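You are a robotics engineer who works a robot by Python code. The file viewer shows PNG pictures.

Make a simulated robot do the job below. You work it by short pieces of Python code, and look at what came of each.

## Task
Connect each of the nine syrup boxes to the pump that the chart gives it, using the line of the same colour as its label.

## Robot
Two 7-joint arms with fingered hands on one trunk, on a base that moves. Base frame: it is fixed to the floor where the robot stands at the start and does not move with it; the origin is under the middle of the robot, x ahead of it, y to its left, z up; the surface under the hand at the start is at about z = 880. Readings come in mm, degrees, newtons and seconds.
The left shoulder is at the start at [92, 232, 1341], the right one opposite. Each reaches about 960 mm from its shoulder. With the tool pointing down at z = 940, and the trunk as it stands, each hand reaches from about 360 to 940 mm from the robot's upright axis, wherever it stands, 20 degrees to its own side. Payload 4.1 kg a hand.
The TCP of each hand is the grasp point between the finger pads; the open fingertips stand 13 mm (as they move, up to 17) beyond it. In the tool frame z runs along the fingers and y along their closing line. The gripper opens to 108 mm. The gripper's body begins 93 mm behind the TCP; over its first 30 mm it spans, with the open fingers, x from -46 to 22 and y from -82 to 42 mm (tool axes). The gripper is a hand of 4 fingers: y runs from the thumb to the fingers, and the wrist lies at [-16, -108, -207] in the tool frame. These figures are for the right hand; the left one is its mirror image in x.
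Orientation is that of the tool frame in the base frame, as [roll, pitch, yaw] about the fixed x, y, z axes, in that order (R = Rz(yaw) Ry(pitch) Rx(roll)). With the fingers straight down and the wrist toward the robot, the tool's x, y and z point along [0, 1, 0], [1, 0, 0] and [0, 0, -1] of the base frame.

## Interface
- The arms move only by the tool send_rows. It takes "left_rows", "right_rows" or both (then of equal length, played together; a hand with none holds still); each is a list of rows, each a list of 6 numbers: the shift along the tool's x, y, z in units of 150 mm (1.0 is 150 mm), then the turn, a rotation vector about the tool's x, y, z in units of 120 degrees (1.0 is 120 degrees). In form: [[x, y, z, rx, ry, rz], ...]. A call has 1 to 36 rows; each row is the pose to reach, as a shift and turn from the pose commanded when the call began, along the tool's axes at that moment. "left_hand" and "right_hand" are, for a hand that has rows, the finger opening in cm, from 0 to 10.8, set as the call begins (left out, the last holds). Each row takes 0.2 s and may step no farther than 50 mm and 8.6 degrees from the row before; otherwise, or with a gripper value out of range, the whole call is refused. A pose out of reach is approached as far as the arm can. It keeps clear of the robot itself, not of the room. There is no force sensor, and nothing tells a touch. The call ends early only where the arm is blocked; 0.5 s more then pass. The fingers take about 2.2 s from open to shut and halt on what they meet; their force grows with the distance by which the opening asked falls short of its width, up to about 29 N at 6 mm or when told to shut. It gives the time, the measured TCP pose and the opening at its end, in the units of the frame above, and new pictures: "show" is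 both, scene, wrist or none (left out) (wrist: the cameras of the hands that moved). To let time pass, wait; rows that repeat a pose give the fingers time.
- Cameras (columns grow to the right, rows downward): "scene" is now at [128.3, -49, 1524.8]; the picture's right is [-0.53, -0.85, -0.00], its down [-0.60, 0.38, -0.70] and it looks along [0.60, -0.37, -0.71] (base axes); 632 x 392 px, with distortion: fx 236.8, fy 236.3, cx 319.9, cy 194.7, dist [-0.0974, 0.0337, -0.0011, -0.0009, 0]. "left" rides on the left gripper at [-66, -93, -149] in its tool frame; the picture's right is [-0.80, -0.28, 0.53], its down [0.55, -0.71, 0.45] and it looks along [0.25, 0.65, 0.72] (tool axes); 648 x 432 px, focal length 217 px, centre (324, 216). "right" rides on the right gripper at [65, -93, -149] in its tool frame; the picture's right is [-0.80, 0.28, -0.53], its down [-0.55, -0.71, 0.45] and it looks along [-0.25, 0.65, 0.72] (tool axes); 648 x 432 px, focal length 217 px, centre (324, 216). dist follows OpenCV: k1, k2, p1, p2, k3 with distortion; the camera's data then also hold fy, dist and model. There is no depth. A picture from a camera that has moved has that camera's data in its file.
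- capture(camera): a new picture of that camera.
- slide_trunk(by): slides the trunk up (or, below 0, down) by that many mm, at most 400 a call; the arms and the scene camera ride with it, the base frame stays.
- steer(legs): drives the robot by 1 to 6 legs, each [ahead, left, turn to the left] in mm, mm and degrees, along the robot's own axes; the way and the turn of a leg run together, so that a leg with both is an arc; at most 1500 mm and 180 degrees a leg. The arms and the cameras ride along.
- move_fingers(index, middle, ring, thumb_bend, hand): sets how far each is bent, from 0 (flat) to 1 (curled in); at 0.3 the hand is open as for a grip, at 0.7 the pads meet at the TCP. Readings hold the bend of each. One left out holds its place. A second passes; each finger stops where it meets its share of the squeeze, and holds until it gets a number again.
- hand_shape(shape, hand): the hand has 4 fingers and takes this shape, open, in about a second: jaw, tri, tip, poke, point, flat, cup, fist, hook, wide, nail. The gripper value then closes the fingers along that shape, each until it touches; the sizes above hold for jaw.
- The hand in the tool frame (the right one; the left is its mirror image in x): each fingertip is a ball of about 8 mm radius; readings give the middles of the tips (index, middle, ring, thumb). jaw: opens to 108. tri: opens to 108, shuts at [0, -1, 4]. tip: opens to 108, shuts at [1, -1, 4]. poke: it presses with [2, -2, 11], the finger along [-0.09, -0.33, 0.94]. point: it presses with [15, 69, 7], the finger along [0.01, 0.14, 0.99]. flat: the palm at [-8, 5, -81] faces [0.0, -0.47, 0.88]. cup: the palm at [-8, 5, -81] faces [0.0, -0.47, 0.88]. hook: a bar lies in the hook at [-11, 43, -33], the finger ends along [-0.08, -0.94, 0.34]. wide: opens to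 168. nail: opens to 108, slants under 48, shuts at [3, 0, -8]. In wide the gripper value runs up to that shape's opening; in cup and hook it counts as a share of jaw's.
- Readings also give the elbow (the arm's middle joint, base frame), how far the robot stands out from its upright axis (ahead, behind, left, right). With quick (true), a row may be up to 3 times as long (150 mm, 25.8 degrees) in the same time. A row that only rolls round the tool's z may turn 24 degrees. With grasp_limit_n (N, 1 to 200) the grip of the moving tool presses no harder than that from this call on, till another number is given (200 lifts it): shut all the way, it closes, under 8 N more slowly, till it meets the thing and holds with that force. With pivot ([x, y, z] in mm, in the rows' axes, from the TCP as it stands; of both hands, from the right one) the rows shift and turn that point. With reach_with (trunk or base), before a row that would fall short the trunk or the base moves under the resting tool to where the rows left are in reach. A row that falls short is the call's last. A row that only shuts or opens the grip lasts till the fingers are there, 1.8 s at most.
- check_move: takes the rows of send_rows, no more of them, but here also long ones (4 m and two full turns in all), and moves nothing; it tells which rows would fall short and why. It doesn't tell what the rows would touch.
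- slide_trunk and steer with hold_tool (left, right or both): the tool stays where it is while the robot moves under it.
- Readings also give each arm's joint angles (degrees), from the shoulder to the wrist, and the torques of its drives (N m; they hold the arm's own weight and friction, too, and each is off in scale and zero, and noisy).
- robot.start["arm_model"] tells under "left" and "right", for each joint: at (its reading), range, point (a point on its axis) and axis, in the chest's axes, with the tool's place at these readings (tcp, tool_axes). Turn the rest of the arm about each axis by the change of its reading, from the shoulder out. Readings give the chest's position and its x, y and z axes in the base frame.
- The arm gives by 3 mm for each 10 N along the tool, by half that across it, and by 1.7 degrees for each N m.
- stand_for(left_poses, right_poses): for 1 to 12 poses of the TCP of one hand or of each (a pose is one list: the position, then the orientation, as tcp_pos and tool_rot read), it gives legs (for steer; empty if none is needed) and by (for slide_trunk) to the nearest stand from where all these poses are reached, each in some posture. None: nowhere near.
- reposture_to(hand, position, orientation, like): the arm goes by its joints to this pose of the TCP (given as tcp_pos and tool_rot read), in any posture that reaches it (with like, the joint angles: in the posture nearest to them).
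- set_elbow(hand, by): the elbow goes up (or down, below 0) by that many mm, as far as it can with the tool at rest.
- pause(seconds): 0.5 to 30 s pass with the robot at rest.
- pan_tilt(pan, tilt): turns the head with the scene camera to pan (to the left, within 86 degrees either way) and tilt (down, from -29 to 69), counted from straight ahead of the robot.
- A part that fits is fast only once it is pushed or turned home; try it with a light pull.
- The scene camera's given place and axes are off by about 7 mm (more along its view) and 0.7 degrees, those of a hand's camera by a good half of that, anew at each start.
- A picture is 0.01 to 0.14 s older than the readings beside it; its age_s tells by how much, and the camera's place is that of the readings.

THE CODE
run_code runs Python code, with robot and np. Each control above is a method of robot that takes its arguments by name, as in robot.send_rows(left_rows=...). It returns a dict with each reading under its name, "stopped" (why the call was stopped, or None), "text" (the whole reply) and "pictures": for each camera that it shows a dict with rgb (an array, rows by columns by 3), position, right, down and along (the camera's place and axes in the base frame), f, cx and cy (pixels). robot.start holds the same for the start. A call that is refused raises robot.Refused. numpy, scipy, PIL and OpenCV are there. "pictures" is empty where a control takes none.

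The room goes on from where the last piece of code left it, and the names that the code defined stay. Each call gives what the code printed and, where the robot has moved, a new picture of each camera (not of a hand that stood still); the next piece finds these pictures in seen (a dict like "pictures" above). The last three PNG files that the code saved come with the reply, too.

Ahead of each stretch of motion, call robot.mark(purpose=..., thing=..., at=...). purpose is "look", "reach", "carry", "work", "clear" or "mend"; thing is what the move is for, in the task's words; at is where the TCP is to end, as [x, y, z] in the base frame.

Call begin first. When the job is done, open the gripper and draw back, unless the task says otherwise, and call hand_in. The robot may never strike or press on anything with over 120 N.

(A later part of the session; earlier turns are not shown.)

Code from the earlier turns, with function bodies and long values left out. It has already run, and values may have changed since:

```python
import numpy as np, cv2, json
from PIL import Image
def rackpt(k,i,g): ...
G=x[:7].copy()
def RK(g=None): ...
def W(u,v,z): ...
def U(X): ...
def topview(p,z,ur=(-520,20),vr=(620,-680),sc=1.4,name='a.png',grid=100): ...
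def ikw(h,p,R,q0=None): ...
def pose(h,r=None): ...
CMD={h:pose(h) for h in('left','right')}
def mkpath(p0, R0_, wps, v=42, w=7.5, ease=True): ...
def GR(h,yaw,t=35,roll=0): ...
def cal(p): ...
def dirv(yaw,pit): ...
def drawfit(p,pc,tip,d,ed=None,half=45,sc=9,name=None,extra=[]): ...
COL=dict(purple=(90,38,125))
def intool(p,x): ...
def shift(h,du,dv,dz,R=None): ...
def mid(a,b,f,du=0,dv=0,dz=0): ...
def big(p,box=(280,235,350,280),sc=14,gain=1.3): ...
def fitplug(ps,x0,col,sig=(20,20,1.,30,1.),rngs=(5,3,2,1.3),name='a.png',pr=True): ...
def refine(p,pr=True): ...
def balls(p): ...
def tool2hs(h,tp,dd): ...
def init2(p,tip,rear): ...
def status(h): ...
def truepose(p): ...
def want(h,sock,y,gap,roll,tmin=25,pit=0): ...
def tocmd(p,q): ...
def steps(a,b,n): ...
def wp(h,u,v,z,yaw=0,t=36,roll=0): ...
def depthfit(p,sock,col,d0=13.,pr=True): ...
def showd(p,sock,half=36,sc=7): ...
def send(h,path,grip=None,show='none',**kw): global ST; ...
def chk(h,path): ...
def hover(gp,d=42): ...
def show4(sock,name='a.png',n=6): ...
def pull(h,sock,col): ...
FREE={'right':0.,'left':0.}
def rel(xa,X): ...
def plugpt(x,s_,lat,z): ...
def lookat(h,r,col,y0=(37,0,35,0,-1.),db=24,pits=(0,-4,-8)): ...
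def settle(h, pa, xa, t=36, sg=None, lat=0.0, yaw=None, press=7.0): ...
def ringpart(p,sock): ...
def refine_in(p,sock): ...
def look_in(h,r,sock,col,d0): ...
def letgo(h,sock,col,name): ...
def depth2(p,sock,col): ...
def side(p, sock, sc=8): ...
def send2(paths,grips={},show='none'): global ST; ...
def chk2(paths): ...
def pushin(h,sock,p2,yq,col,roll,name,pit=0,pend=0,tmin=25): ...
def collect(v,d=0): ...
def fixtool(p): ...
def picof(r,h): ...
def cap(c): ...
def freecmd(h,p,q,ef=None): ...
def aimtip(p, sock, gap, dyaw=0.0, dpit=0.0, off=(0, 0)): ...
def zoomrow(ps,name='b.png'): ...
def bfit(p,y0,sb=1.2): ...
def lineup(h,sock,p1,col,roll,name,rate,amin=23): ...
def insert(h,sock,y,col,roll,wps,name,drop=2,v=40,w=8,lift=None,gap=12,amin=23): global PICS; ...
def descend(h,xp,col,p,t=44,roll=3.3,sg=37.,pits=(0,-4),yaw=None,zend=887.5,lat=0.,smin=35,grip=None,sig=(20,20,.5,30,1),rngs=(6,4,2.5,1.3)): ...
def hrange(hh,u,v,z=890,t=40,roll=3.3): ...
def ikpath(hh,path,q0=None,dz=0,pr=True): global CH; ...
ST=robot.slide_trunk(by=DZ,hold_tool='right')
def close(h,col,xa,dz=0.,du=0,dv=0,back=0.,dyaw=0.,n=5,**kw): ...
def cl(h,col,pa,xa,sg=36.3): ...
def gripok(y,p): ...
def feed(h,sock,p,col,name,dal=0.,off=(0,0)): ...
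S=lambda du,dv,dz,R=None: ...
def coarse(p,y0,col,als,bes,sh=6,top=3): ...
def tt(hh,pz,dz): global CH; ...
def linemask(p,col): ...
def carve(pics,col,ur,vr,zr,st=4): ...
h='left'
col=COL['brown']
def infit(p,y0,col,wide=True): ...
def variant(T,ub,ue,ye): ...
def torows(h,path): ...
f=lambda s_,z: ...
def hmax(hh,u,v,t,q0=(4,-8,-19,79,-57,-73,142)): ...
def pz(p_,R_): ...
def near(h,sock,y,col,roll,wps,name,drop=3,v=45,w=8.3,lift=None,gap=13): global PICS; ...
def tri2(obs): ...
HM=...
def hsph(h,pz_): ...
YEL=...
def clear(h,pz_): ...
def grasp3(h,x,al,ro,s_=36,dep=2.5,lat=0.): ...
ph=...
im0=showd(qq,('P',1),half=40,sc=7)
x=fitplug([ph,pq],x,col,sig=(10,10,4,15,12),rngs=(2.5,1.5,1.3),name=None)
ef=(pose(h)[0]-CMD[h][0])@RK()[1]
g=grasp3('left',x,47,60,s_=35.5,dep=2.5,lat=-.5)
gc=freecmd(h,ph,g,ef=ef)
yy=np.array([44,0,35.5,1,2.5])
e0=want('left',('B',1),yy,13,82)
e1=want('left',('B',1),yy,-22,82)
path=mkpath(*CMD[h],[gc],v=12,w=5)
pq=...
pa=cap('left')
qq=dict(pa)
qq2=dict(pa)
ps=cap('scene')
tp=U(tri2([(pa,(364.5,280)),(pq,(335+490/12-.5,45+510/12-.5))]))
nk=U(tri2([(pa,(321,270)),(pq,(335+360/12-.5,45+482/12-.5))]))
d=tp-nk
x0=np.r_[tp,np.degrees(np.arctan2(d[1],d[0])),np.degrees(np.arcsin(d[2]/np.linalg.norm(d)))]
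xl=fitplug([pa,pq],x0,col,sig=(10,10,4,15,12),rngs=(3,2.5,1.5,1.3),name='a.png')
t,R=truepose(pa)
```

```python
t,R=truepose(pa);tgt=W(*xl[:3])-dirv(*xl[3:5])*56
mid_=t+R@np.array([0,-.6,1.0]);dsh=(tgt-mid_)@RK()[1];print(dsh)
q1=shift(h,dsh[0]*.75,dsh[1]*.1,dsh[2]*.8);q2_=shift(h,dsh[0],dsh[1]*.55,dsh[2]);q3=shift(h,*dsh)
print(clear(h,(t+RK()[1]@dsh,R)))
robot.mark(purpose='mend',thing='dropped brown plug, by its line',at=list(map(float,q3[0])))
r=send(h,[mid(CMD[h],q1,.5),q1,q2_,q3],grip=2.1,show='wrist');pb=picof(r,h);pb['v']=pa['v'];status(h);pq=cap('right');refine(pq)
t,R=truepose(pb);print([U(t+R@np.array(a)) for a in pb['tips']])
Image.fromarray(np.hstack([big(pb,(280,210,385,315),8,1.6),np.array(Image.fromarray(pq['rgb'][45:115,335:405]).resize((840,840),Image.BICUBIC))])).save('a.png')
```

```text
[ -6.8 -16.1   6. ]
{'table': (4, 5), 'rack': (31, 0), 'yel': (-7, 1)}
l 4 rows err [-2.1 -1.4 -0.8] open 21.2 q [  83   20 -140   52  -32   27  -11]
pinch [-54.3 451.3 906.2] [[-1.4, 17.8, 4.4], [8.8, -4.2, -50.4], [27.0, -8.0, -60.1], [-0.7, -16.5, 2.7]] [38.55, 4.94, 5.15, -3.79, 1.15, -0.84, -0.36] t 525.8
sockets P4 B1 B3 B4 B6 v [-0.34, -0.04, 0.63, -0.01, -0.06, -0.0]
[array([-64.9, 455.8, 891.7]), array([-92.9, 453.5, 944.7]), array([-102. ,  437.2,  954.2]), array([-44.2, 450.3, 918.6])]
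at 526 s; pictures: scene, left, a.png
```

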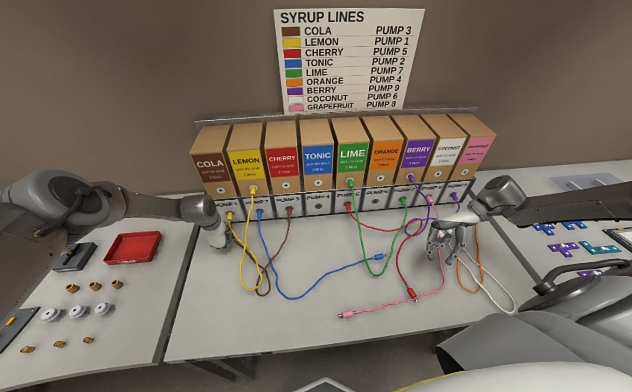

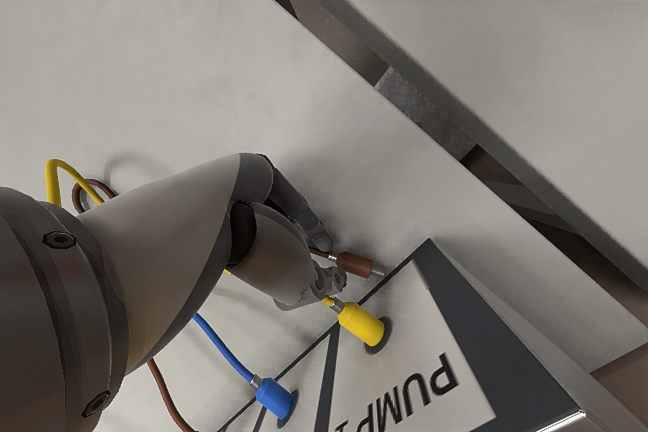

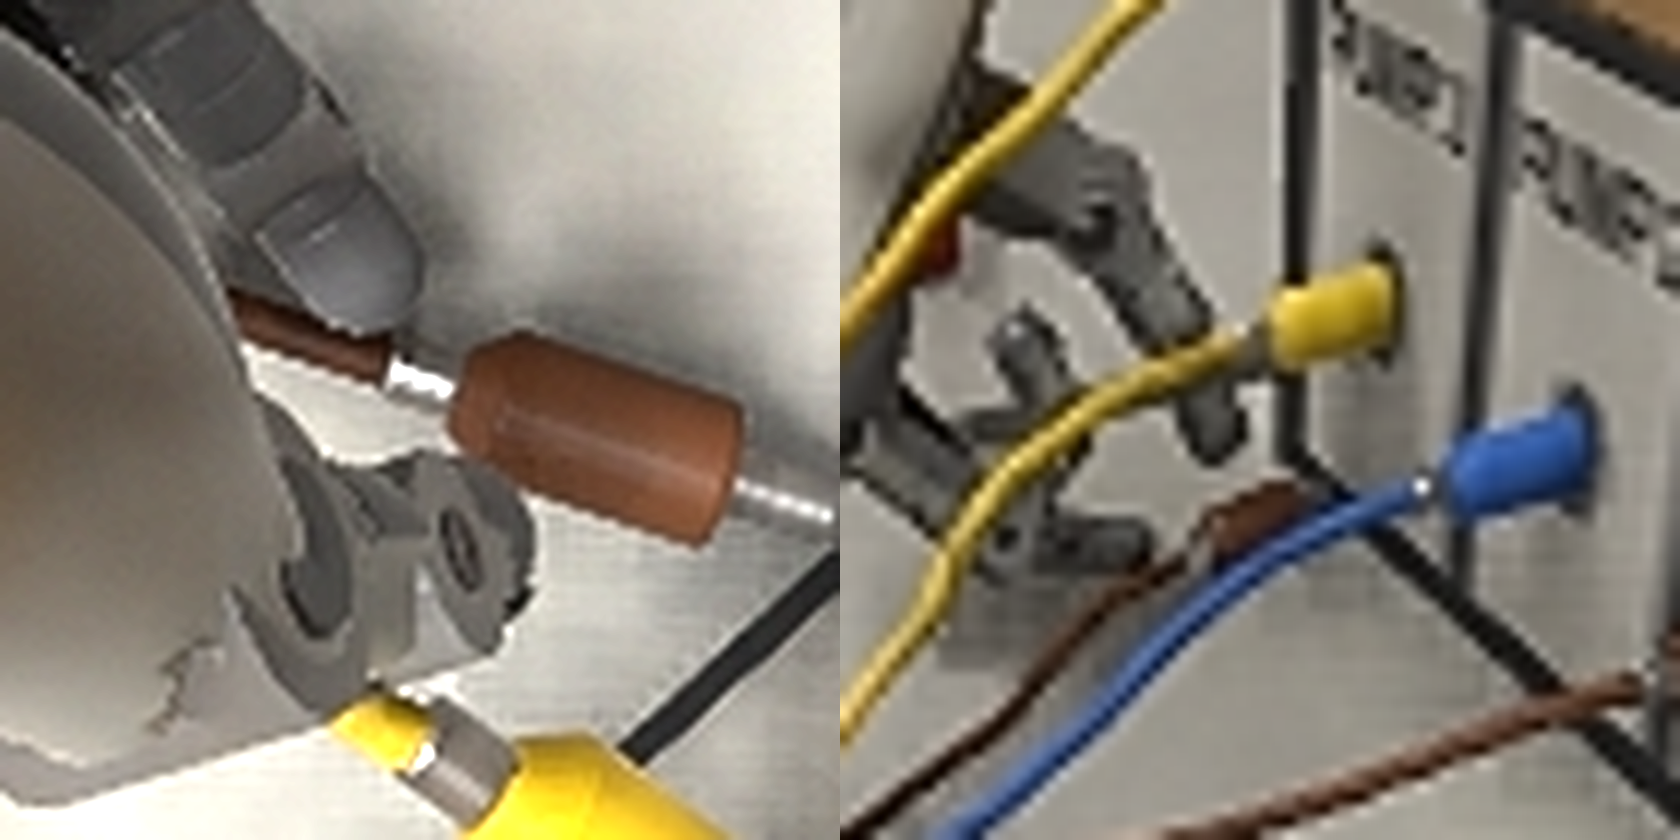

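```python
pb=cap('left');qq=dict(pb);refine_in(qq,('P',1));pb['v']=qq['v']
x0=init2(pb,(385,275),(337,260));xl=fitplug([pb,pq],x0,col,sig=(10,10,1,15,3),rngs=(3,2.5,1.5,1.3),name='a.png')
HM0=list(HM)
def handpts(op):  # hand spheres for tip half-gap op
    d=22-op;w=[1,.75,.5,.25,0,-1,-.75,-.5,-.25,0]+[0]*9
    return [((c[0],c[1]+d*k,c[2]),r_) for (c,r_),k in zip(HM0,w)]
HM=handpts(19)
def trap(ps_,t,ro,s_=31):
    R=GR('left',ps_,t,ro);X=plugpt(xl,s_,0,889.7);inc=-(RK()[1].T@R[:,1])[2]
    X[2]=889.3+inc*18.5;return (X-R@np.array([0,-.5,3.5]),R)
def clr2(pz_):
    S=hsph('left',pz_);rig=min((np.linalg.norm(YEL[:3,:3]-c,axis=1)-YEL[:3,3]).min()-r_ for c,r_ in S)
    Y=np.array([YEL[k]*(1-f)+YEL[k+1]*f for k in list(range(3,8))+list(range(9,13)) for f in(0,.5)])
    cab=min((np.linalg.norm(Y[:10,:3]-c,axis=1)-3).min()-r_ for c,r_ in S);b2=min((np.linalg.norm(Y[10:,:3]-c,axis=1)-3).min()-r_ for c,r_ in S)
    c_=clear('left',pz_);side=[round(c[1]-np.interp(-c[0],-YEL[:9,0],YEL[:9,1])) for c,r_ in S[:5]];return round(rig),round(cab),round(b2),c_['table'],c_['rack'],side,[round(c[2]) for c,r_ in S[:5]]
for ps_ in(-30,-15,0):
    for t in(35,45,55):
        for ro in(25,35):
            g=trap(ps_,t,ro);a_c=dirv(*xl[3:5])@g[1][:,1];q,e,m=ikw('left',*g,list(ST['left_joint angles']));print(ps_,t,ro,round(a_c,2),clr2(g),np.round(q).astype(int),round(e),round(m))
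```

```text
plug [ -4.9 469.2 890.2  24.1   1.5] med 0.13 n 123
-30 35 25 0.72 (15, -8, 96, (0, 5), (12, 6), [-6, -1, 3, 14, 42], [905, 919, 933, 960, 992]) [  63   28  -90   44 -105   28  -76] 0 42
-30 35 35 0.65 (10, -6, 117, (-1, 5), (12, 7), [-4, 2, 8, 23, 52], [911, 924, 939, 966, 996]) [  59   26  -80   36  -86   33 -100] 0 34
-30 45 25 0.72 (18, -4, 101, (0, 5), (15, 6), [-6, -1, 4, 18, 53], [905, 917, 930, 953, 980]) [  76   24 -142   55  -20  -11 -111] 0 5
-30 45 35 0.65 (13, -6, 114, (-1, 5), (15, 6), [-4, 2, 9, 24, 61], [911, 923, 936, 959, 986]) [ 57  29 -82  43 -91  22 -87] 0 41
-30 55 25 0.72 (21, -2, 100, (-3, 13), (16, 5), [-6, -1, 5, 21, 63], [905, 915, 926, 945, 967]) [  66   29 -123   57  -19  -21 -125] 0 24
-30 55 35 0.65 (16, -3, 111, (-4, 13), (17, 5), [-4, 2, 9, 27, 68], [911, 921, 932, 952, 974]) [  67   28 -119   47  -70   -2  -70] 0 28
-15 35 25 0.56 (13, -8, 83, (0, 5), (20, 5), [-7, -6, -4, 2, 26], [905, 919, 933, 960, 992]) [  67   26  -95   48 -120   36  -42] 0 44
-15 35 35 0.5 (8, -11, 99, (-1, 5), (21, 5), [-6, -2, 2, 12, 39], [911, 924, 939, 966, 996]) [  63   28  -89   44 -102   32  -62] 0 42
-15 45 25 0.56 (16, -4, 75, (0, 5), (20, 5), [-7, -6, -4, 3, 33], [905, 917, 930, 953, 980]) [  74   25 -131   67   18  -31 -144] 0 16
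-15 45 35 0.5 (11, -12, 94, (-1, 5), (21, 5), [-6, -3, 1, 12, 45], [911, 923, 936, 959, 986]) [  80   22 -145   60   -6  -12 -101] 22 2
-15 55 25 0.56 (19, -8, 61, (-3, 13), (20, 5), [-7, -7, -5, 5, 40], [905, 915, 926, 945, 967]) [  65   27 -119   66    4  -39 -139] 0 28
-15 55 35 0.5 (14, -7, 86, (-4, 13), (21, 5), [-6, -4, 0, 12, 49], [911, 921, 932, 952, 974]) [  66   29 -121   65    2  -28 -130] 0 26
0 35 25 0.36 (10, -2, 55, (0, 5), (25, 5), [-8, -10, -11, -10, 6], [905, 919, 933, 960, 992]) [  70   22 -100   48 -123   44  -21] 0 41
0 35 35 0.32 (6, -9, 82, (-1, 5), (25, 5), [-6, -6, -4, 1, 23], [911, 924, 939, 966, 996]) [  67   26  -94   48 -114   38  -30] 0 46
0 45 25 0.36 (14, 0, 43, (0, 5), (25, 5), [-8, -11, -12, -12, 10], [905, 917, 930, 953, 980]) [  70   21 -103   54 -138   45    2] 0 26
0 45 35 0.32 (9, -8, 68, (-1, 5), (25, 5), [-6, -7, -6, -2, 24], [911, 923, 936, 959, 986]) [  67   26  -95   55 -134   38   -5] 0 30
0 55 25 0.36 (17, -4, 26, (-3, 13), (25, 5), [-8, -12, -14, -13, 12], [905, 915, 926, 945, 967]) [  71   19 -109   57 -150   49   24] 0 14
0 55 35 0.32 (12, -4, 49, (-4, 13), (25, 5), [-6, -8, -8, -4, 24], [911, 921, 932, 952, 974]) [  64   26 -114   68   14  -45 -134] 0 33
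at 526 s; pictures: a.png
```

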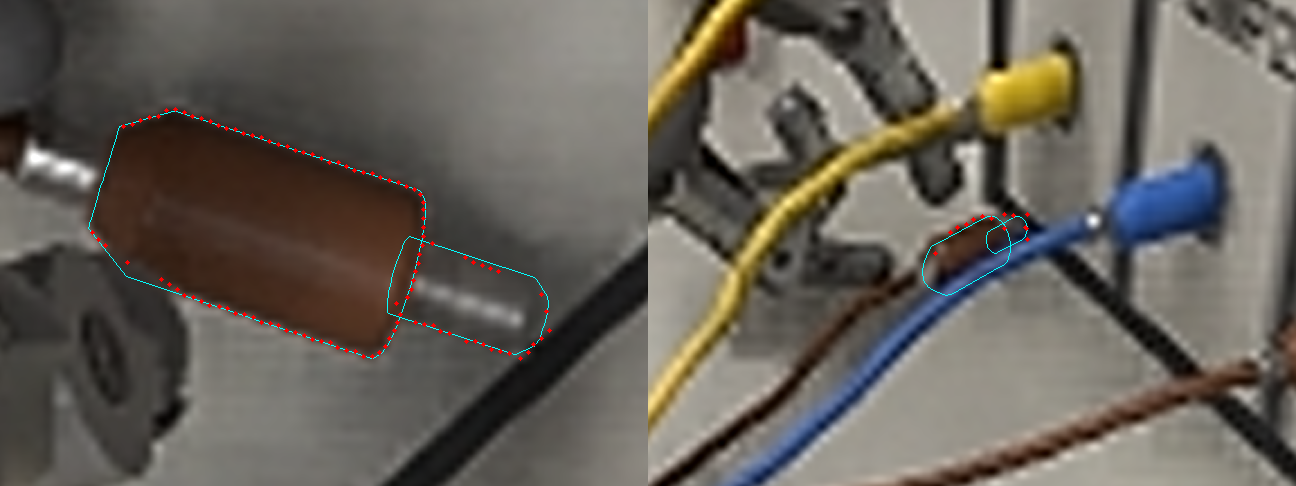

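```python
g=trap(-4,45,23,27);print(dirv(*xl[3:5])@g[1][:,1],clr2(g))
ef=(pose(h)[0]-CMD[h][0])@RK()[1];print(ef)
t,R=truepose(pb);m=mid((t,R),g,.5,du=-4,dv=6,dz=3)
path0=mkpath(t,R,[m,g],v=7,w=6.5)
for a in path0:
    S=hsph('left',a);ax=lambda c:(lambda w:(round(-w@dirv(*xl[3:5])),round(np.linalg.norm(w-(w@dirv(*xl[3:5]))*dirv(*xl[3:5])))))(W(*c)-W(*xl[:3]))
    print('thumb',S[0][0].round(),ax(S[0][0]),'index',S[5][0].round(),ax(S[5][0]),clr2(a)[:5])
path=[freecmd(h,pb,a,ef=ef) for a in path0];chk(h,path)
```

```text
0.42324538270379686 (13, -3, 46, (0, 5), (20, 5), [-7, -9, -10, -9, 12], [904, 916, 928, 952, 979])
[-2.1 -1.4 -0.8]
thumb [-41. 449. 921.] (40, 32) index [-64. 456. 892.] (59, 13) (3, -9, 70, (3, 5), (33, 0))
thumb [-41. 450. 921.] (40, 32) index [-63. 460. 892.] (57, 15) (3, -9, 69, (3, 5), (33, 0))
thumb [-41. 450. 921.] (40, 32) index [-61. 464. 892.] (53, 18) (4, -9, 67, (3, 5), (33, 0))
thumb [-40. 450. 920.] (39, 31) index [-59. 467. 892.] (50, 20) (4, -8, 65, (3, 5), (32, 0))
thumb [-40. 450. 919.] (39, 30) index [-56. 470. 891.] (46, 22) (4, -7, 63, (2, 5), (32, 0))
thumb [-39. 449. 918.] (38, 29) index [-53. 472. 891.] (42, 23) (5, -6, 62, (2, 5), (31, 0))
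thumb [-38. 448. 917.] (38, 28) index [-50. 474. 891.] (39, 23) (5, -8, 60, (2, 5), (30, 0))
thumb [-37. 447. 915.] (38, 27) index [-46. 476. 891.] (35, 23) (6, -9, 59, (2, 5), (29, 0))
thumb [-36. 446. 913.] (37, 25) index [-42. 477. 891.] (31, 22) (7, -9, 57, (2, 5), (28, 0))
thumb [-35. 445. 910.] (37, 23) index [-37. 477. 890.] (27, 20) (9, -7, 54, (1, 5), (27, 0))
thumb [-33. 443. 907.] (36, 22) index [-33. 477. 889.] (22, 18) (11, -4, 50, (0, 5), (25, 5))
thumb [-32. 442. 905.] (35, 21) index [-30. 476. 889.] (20, 17) (13, -2, 47, (0, 5), (22, 5))
thumb [-31. 441. 904.] (35, 21) index [-28. 476. 889.] (18, 16) (13, -3, 46, (0, 5), (20, 5))
13 every row is in reach
at 526 s; pictures: scene
```

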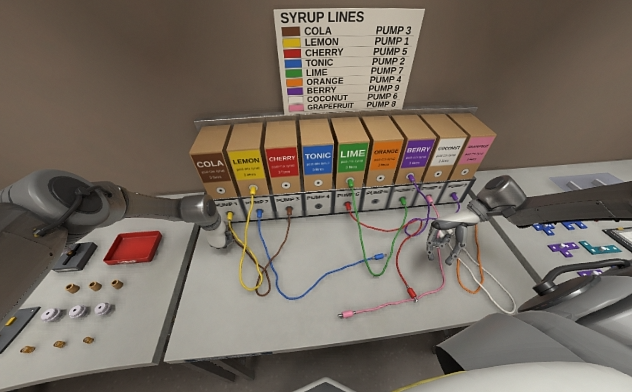

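```python
g=trap(-4,45,22,28);g=(g[0]+[0,0,.7],g[1]);m=mid((t,R),g,.5,du=-3,dv=5,dz=3)
path=[freecmd(h,pb,a,ef=ef) for a in mkpath(t,R,[m,g],v=9,w=6.5)]
robot.mark(purpose='mend',thing='dropped brown plug',at=list(map(float,path[-1][0])))
r=send(h,path,grip=2.5,show='wrist');pc_=picof(r,h);qq=dict(pc_);refine_in(qq,('P',1));pc_['v']=qq['v'];status(h);pq=cap('right');refine(pq)
t,R=truepose(pc_);print([U(t+R@np.array(a)) for a in pc_['tips']])
xa=fitplug([pc_],xl,col,sig=(10,10,.5,15,1),rngs=(5,3,2,1.3),name=None);print(tool2hs(h,*intool(pc_,xa)))
Image.fromarray(np.hstack([big(pc_,(280,210,385,315),8,1.6),np.array(Image.fromarray(pq['rgb'][45:115,335:405]).resize((840,840),Image.BICUBIC))])).save('a.png')
```

```text
l 13 rows err [0.8 3.1 9. ] open 25.6 q [  83   14 -134   54 -124   32   17]
pinch [-30.  461.2 905.6] [[0.2, 20.2, 3.8], [8.8, -4.2, -50.4], [27.0, -8.0, -60.1], [0.5, -18.5, 2.1]] [17.14, -5.15, 5.32, 7.8, 0.99, -2.49, -1.4] t 528.9
sockets P4 B1 B3 B4 B6 v [-0.38, -0.24, 0.65, -0.0, -0.06, -0.02]
[array([-27.9, 480.9, 896.1]), array([-73.1, 473.9, 935.1]), array([-93.1, 469.4, 930.9]), array([-31.7, 445.8, 912. ])]
plug [ -4.7 469.3 890.2  23.7   1.7] med 0.08 n 66
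[ 32.2  24.6  23.    3.7 -14.5]
at 529 s; pictures: scene, left, a.png
```

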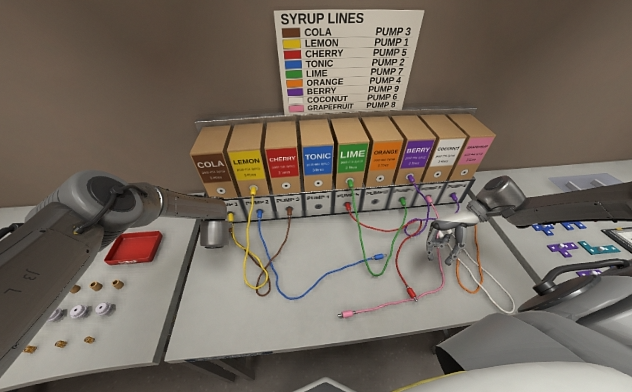

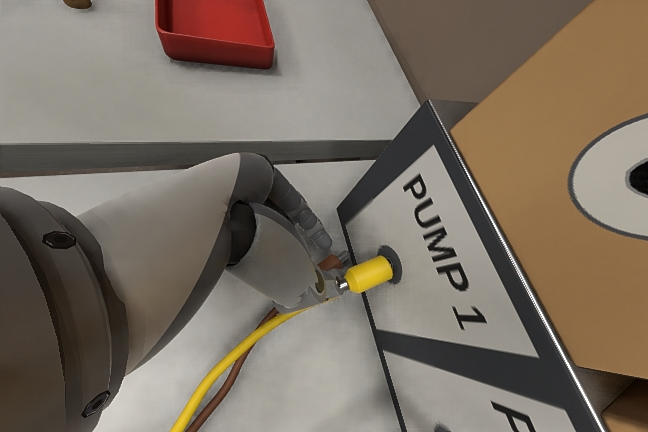

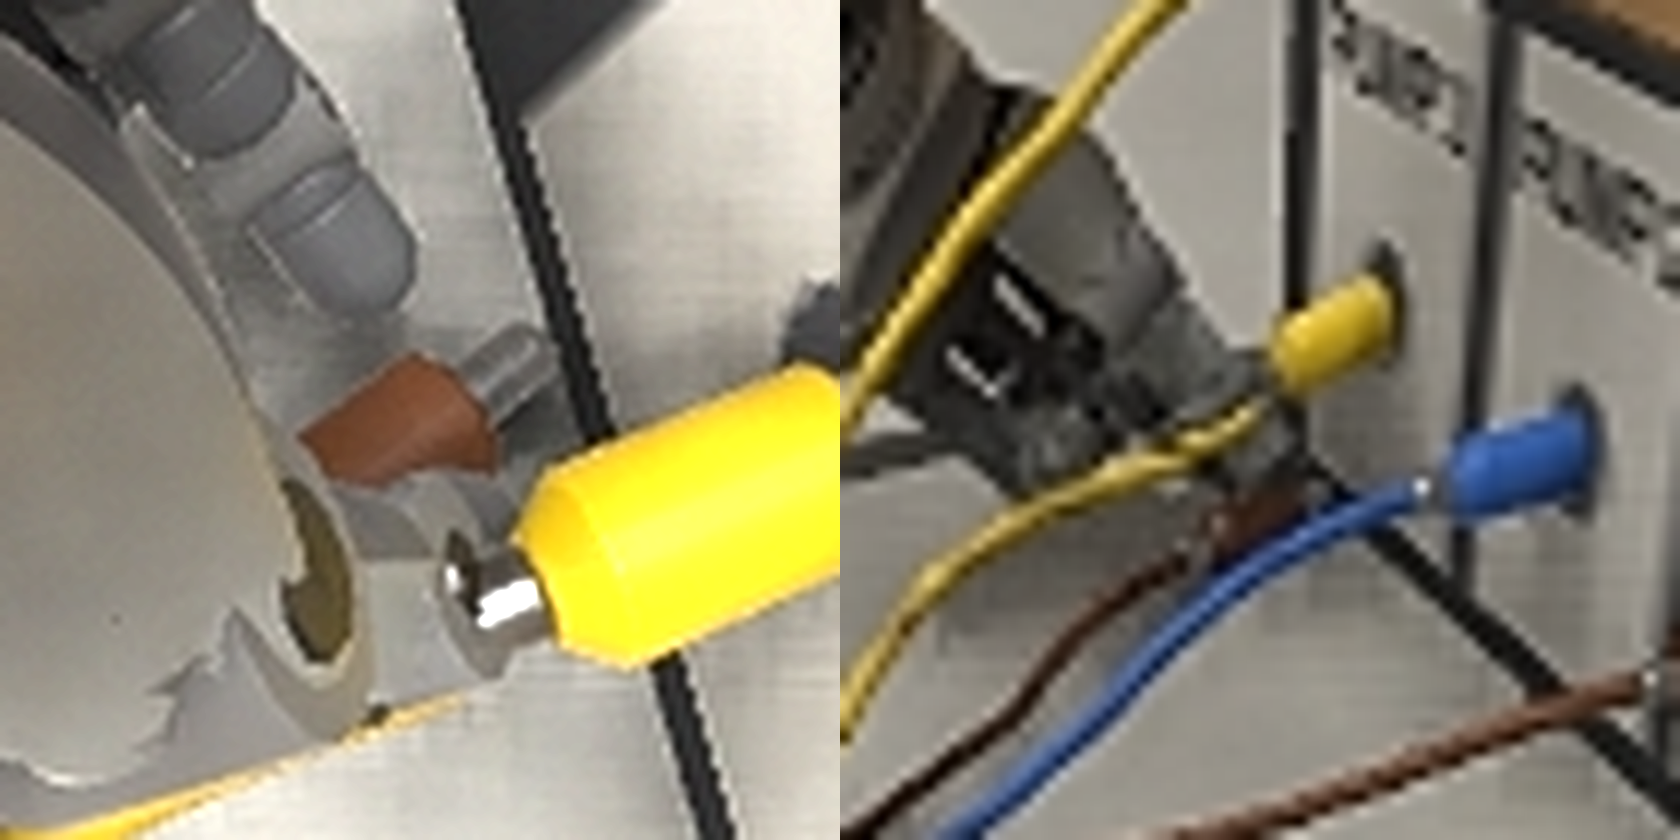

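```python
robot.mark(purpose='mend',thing='thumb off the yellow plug',at=list(map(float,shift(h,-18,28,26)[0])))
r=send(h,[shift(h,0,4,9),shift(h,-6,14,16),shift(h,-18,28,26)],show='wrist');pd=picof(r,h);status(h)
qq=dict(pd);refine_in(qq,('P',1));depthfit(qq,('P',1),COL['yellow']);pd['v']=qq['v'];pq=cap('right');refine(pq)
Image.fromarray(np.hstack([showd(qq,('P',1),half=52,sc=8)[:832,:832] if False else big(pd,(290,205,410,325),7,1.3),np.array(Image.fromarray(pq['rgb'][45:115,335:405]).resize((840,840),Image.BICUBIC))])).save('a.png')
Image.fromarray(showd(qq,('P',1),half=44,sc=8)).save('b.png')
```

```text
l 3 rows err [-2.2 -2.1  0.3] open 26.1 q [  83   22 -126   64 -134   39   18]
pinch [-51.  484.1 922.8] [[0.2, 20.2, 3.8], [8.8, -4.2, -50.4], [27.0, -8.0, -60.1], [0.9, -21.4, 2.9]] [34.64, 7.28, 5.48, -2.88, -0.19, 0.34, -0.43] t 530.6
   depth ('P', 1) [11.5 -0.3  0.   2.2  0.2] sd 0.43 score 94
sockets P4 B1 B3 B4 B6 v [-0.66, -0.66, 0.61, 0.08, -0.09, -0.08]
at 531 s; pictures: scene, left, a.png, b.png
```

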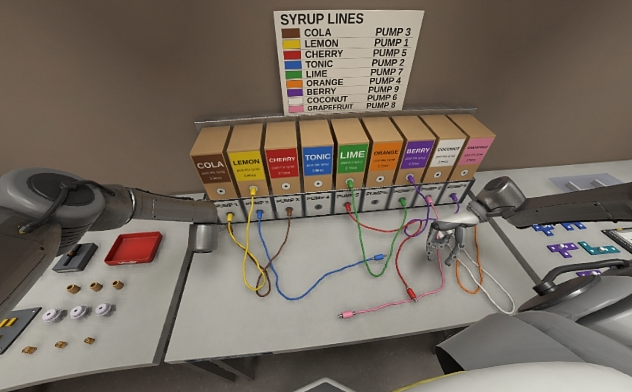

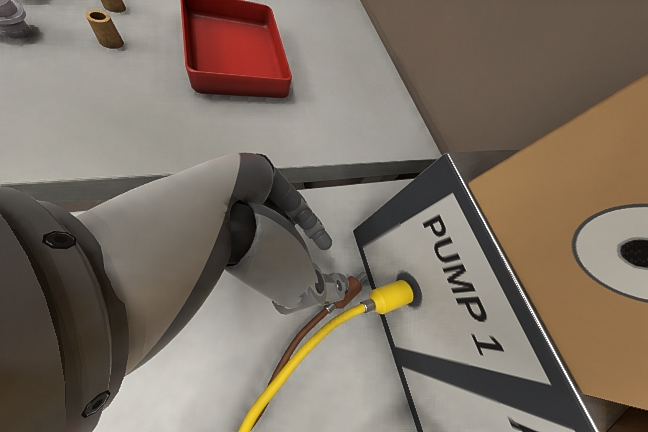

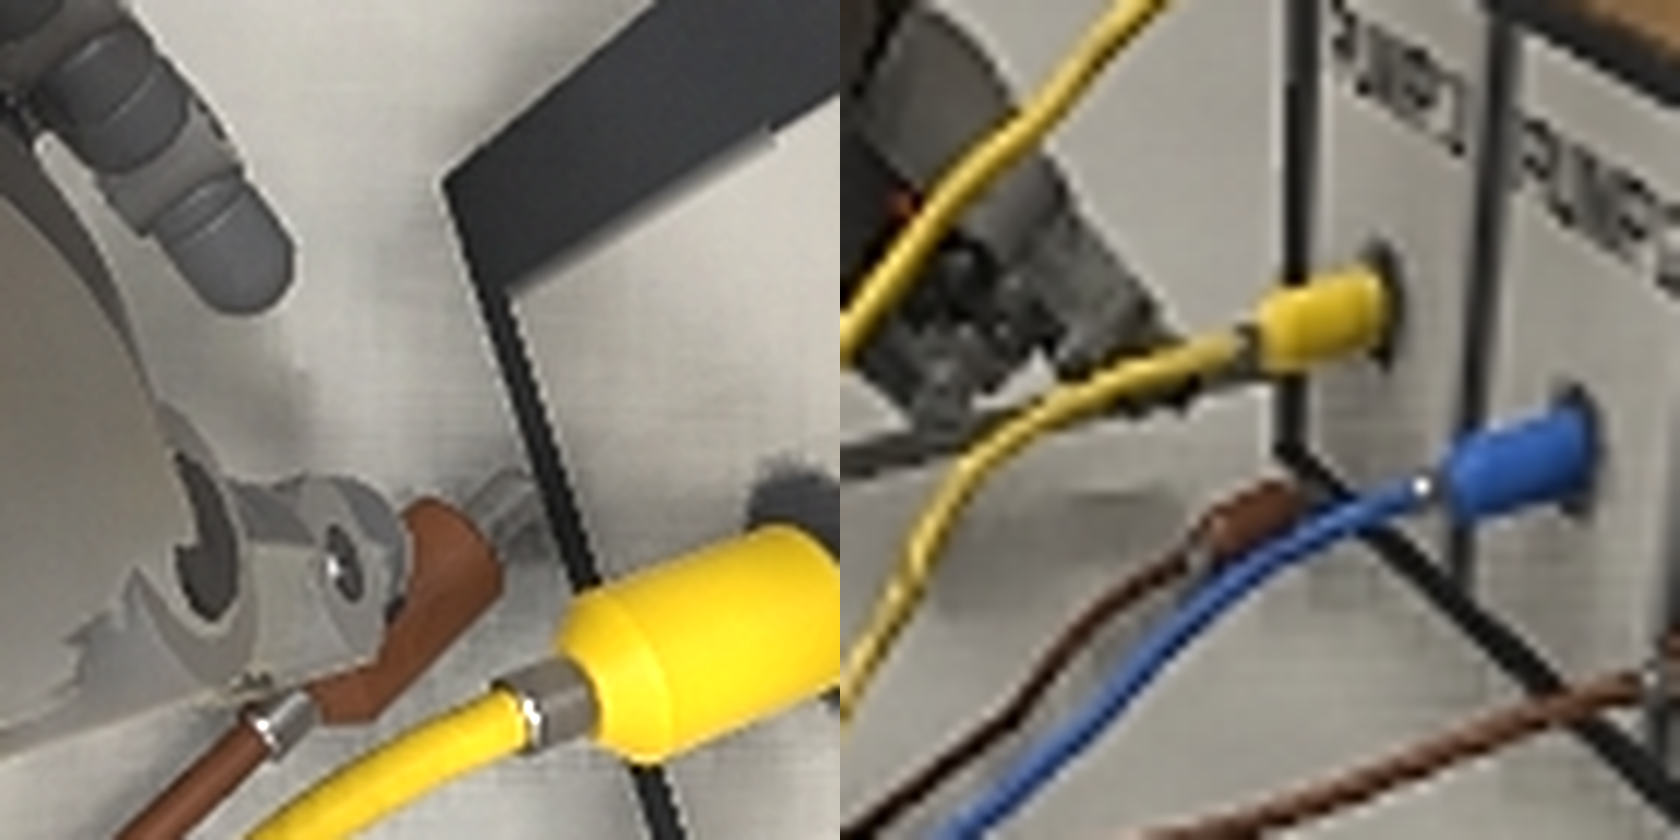

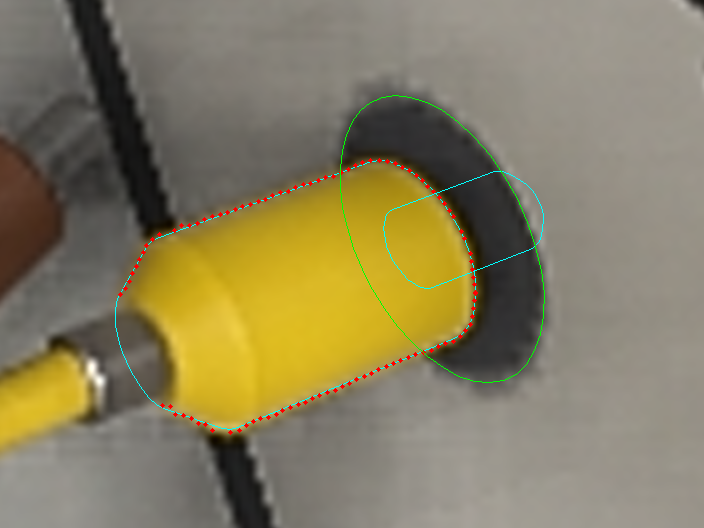

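```python
HM=[(c,r_+(4 if k in(1,2,3) else 0)) for k,(c,r_) in enumerate(HM0)]
sock=('P',1);colY=COL['yellow'];pd['v']=qq['v']
xy=np.r_[U(rackpt(*sock,G))+[11.5,0,0],0,0.]
g=grasp3('left',xy,42,42,s_=35,dep=1.2,lat=-.5);hv=hover(g,30)
ef=(pose(h)[0]-CMD[h][0])@RK()[1];t,R=truepose(pd)
path0=mkpath(t,R,[mid((t,R),hv,.45,du=-8,dv=12,dz=18),hv,g],v=16,w=5)
for a in path0: print(clear(h,a),end=' ')
path=[freecmd(h,pd,a,ef=ef) for a in path0]
if chk(h,path+[(path[-1][0]+RK()[1][:,0]*14,path[-1][1])]):
    n=len(path)-3
    robot.mark(purpose='mend',thing='yellow plug in PUMP 1, levered 2 mm out',at=list(map(float,path[-1][0])))
    r=send(h,path[:n],grip=2.9,show='wrist');pe=picof(r,h);refine_in(pe,sock);depthfit(pe,sock,colY,11.5);z,(tp,dd),ed=pe['dz'];t,R=truepose(pe);print(tool2hs('left',R.T@(tp-t),R.T@dd))
    Image.fromarray(showd(pe,sock,half=50,sc=7)).save('a.png')
```

```text
{'table': (30, 5), 'rack': (42, 5), 'yel': (3, 1)} {'table': (41, 5), 'rack': (44, 5), 'yel': (13, 0)} {'table': (53, 5), 'rack': (46, 5), 'yel': (22, 0)} {'table': (55, 5), 'rack': (46, 5), 'yel': (25, 0)} {'table': (54, 5), 'rack': (41, 5), 'yel': (21, 0)} {'table': (53, 5), 'rack': (35, 5), 'yel': (17, 5)} {'table': (46, 5), 'rack': (25, 5), 'yel': (7, 5)} {'table': (39, 5), 'rack': (19, 5), 'yel': (5, 5)} {'table': (36, 5), 'rack': (15, 5), 'yel': (6, 0)} 10 every row is in reach
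l 6 rows err [-2.8 -4.3 -1. ] open 28.5 q [  84   29 -123   64 -111   23    4]
   depth ('P', 1) [11.7 -0.9 -0.2  0.5  1. ] sd 0.37 score 64
[ 40.8  -0.5  55.1   2.2 -21.3]
at 533 s; pictures: scene, left, a.png
```

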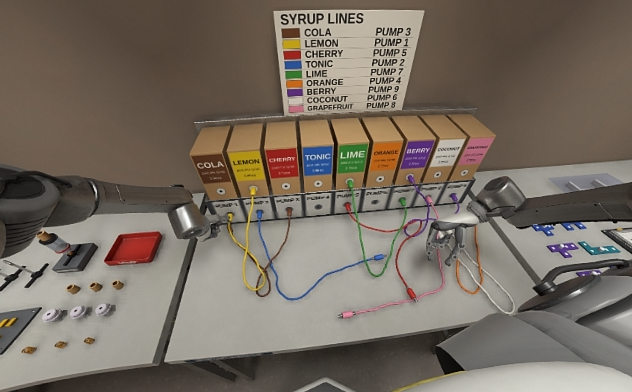

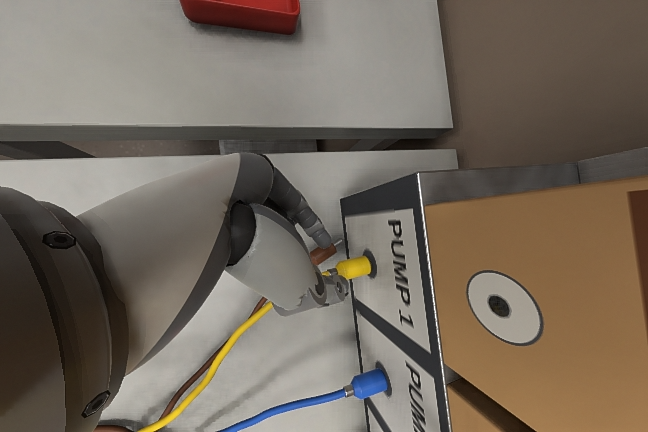

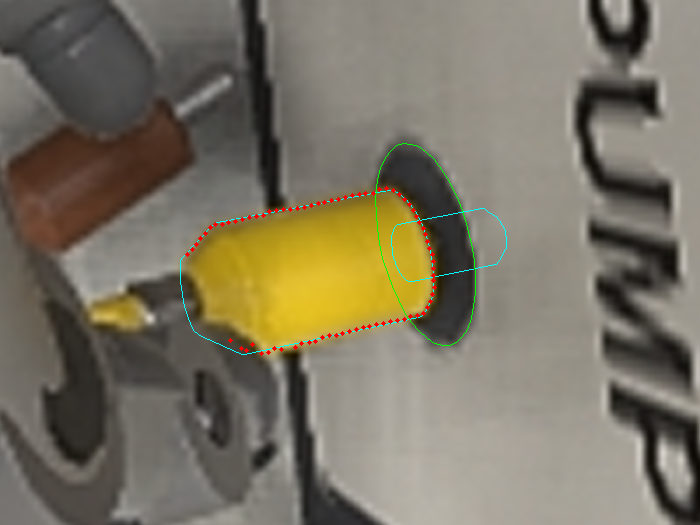

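```python
xy=np.r_[U(tp),0,0.];g=grasp3('left',xy,42,42,s_=35.5,dep=1.2,lat=0);gc=tocmd(pe,g)
r=send(h,steps(CMD[h],gc,3),show='wrist');pe=picof(r,h);refine_in(pe,sock);depthfit(pe,sock,colY,11.5);z,(tp,dd),ed=pe['dz'];t,R=truepose(pe);yh=tool2hs('left',R.T@(tp-t),R.T@dd);print(yh);status(h)
Image.fromarray(showd(pe,sock,half=50,sc=7)).save('a.png')
```

```text
l 3 rows err [-1.3 -2.1 -0.7] open 28.5 q [  81   25 -122   56 -104   21   -5]
   depth ('P', 1) [11.8 -0.8 -0.3  1.4  0.8] sd 0.29 score 83
[40.6  0.5 33.7 -2.2  1.1]
pinch [-22.5 447.7 939.6] [[0.1, 21.5, 4.1], [8.8, -4.2, -50.4], [27.0, -8.0, -60.1], [0.9, -22.7, 3.1]] [37.47, 7.31, 4.65, -0.67, 0.22, -0.41, -0.39] t 533.8
at 534 s; pictures: scene, left, a.png
```

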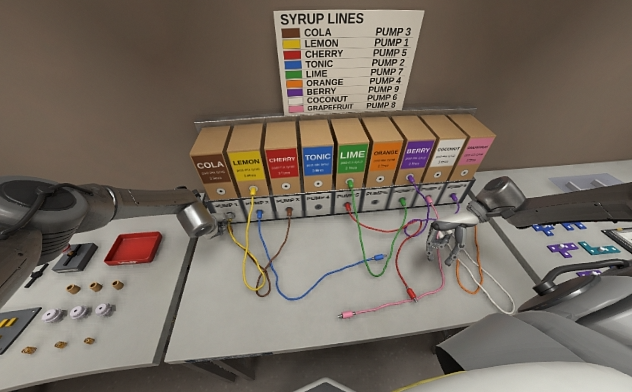

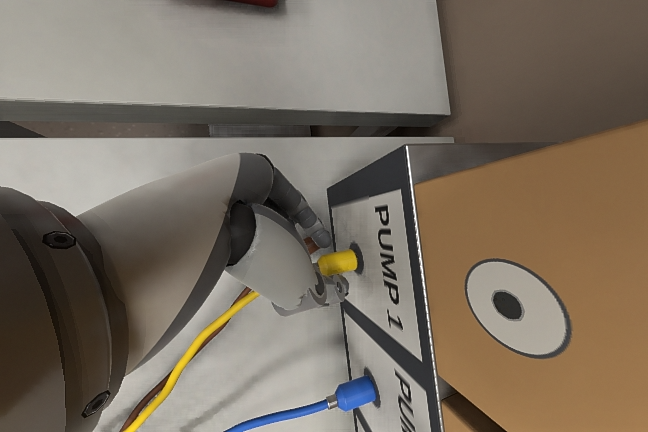

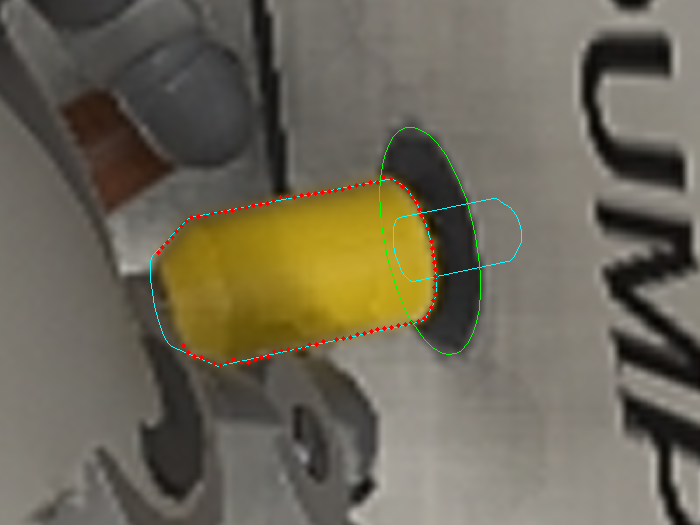

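```python
c=(CMD[h][0]+CMD[h][1][:,1]*-2.3-RK()[1][:,0]*2,CMD[h][1]);FREE[h]=-1.3;PICS=[]
r=send(h,[c]*5,grip=0,show='wrist');p3,d=look_in(h,r,sock,colY,12);print(r['left_fingertips'])
robot.mark(purpose='work',thing='yellow plug in PUMP 1',at=list(map(float,shift(h,3,0,0)[0])))
r=send(h,steps(CMD[h],shift(h,14.5-d+9,0,0),3),show='wrist');p4,d=look_in(h,r,sock,colY,13)
if d>13.2: print(pull(h,sock,colY))
show4(sock)
```

```text
l 5 rows err [-2.9 -2.2 -1.1] open 11.0 q [  81   25 -122   57 -105   22   -3]
   depth ('P', 1) [11.2 -0.2  0.   0.1  0.6] sd 0.39 score 65
   torq6 -0.34
[[-1.2, 13.0, 4.0], [8.5, -3.6, -55.1], [27.2, -8.5, -63.3], [-0.6, -14.1, 3.1]]
l 3 rows err [-10.7  -1.7  -0.5] open 10.8 q [  80   25 -121   53 -100   22  -10]
   depth ('P', 1) [13.9 -0.  -0.1 -1.1 -0.3] sd 0.35 score 63
   torq6 -1.79
l 2 rows err [ 0.  -1.9 -0.8] open 10.8 q [  82   25 -123   57 -105   21   -2]
   depth ('P', 1) [13.7  0.  -0.1  0.2  0.1] sd 0.38 score 66
   torq6 0.14
True
at 537 s; pictures: scene, left, a.png
```

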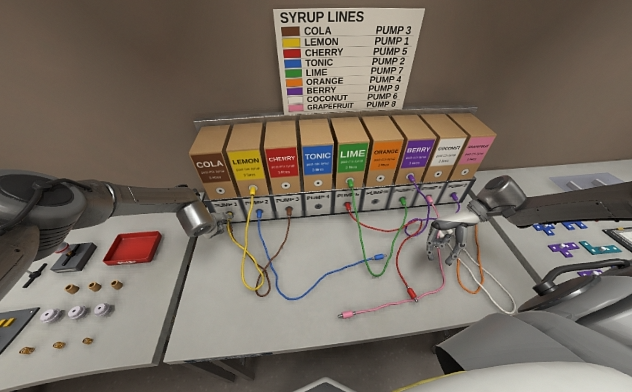

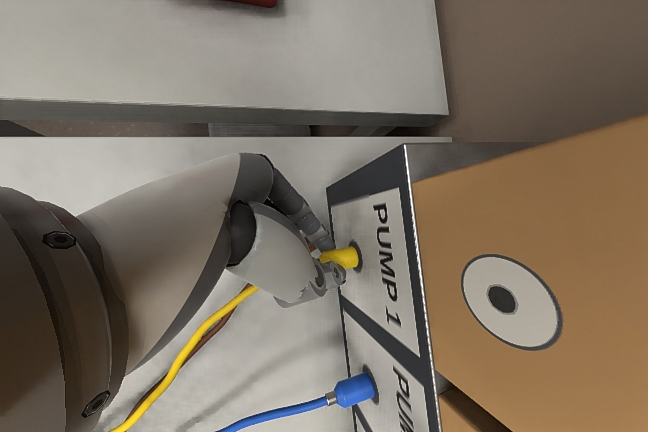

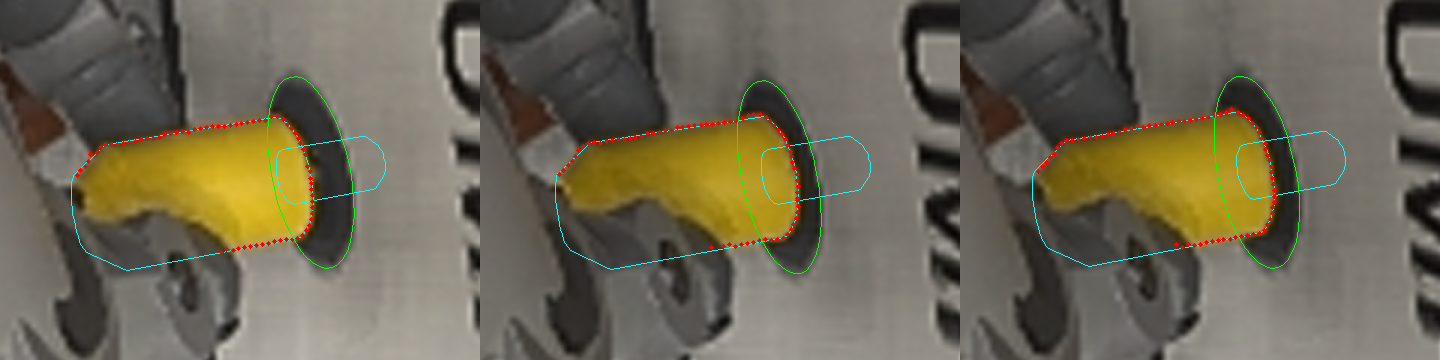

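```python
p,d=letgo(h,sock,colY,'yellow plug in PUMP 1')
pq=cap('right');refine(pq);ps=cap('scene')
for cn,zr in(('brown',(882,892)),('yellow',(882,960))):
    pts=carve([p,pq] if cn=='yellow' else [p],COL[cn],(-220,-30),(330,480),zr if cn=='yellow' else (883.5,884),2)
    print(cn,[(u,pts[(pts[:,0]>=u)&(pts[:,0]<u+4)].mean(0)[1:].round().tolist()) for u in range(-220,-30,20) if ((pts[:,0]>=u)&(pts[:,0]<u+4)).any()])
topview(cal(p),883.5,ur=(-260,20),vr=(560,280),sc=3,name='a.png',grid=50);topview(cal(ps),883.5,ur=(-340,20),vr=(560,200),sc=2.5,name='b.png',grid=50);
```

```text
l 5 rows err [-2.5 -0.7  0.4] open 32.7 q [  85   29 -124   62 -106   21   -1]
   depth ('P', 1) [13.6  0.  -0.1  1.1  0.5] sd 0.33 score 60
sockets P4 B1 B3 B4 B6 v [-0.21, -0.63, 0.74, 0.02, -0.01, -0.02]
brown [(-220, [429.0, 884.0]), (-200, [336.0, 884.0]), (-180, [350.0, 884.0]), (-160, [364.0, 884.0]), (-140, [391.0, 884.0]), (-120, [411.0, 884.0]), (-100, [421.0, 884.0])]
yellow [(-220, [419.0, 947.0]), (-200, [341.0, 899.0]), (-180, [350.0, 898.0]), (-160, [368.0, 901.0]), (-140, [391.0, 909.0]), (-120, [415.0, 932.0]), (-100, [425.0, 921.0]), (-40, [467.0, 930.0])]
at 539 s; pictures: scene, left, c.png, a.png, b.png
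```

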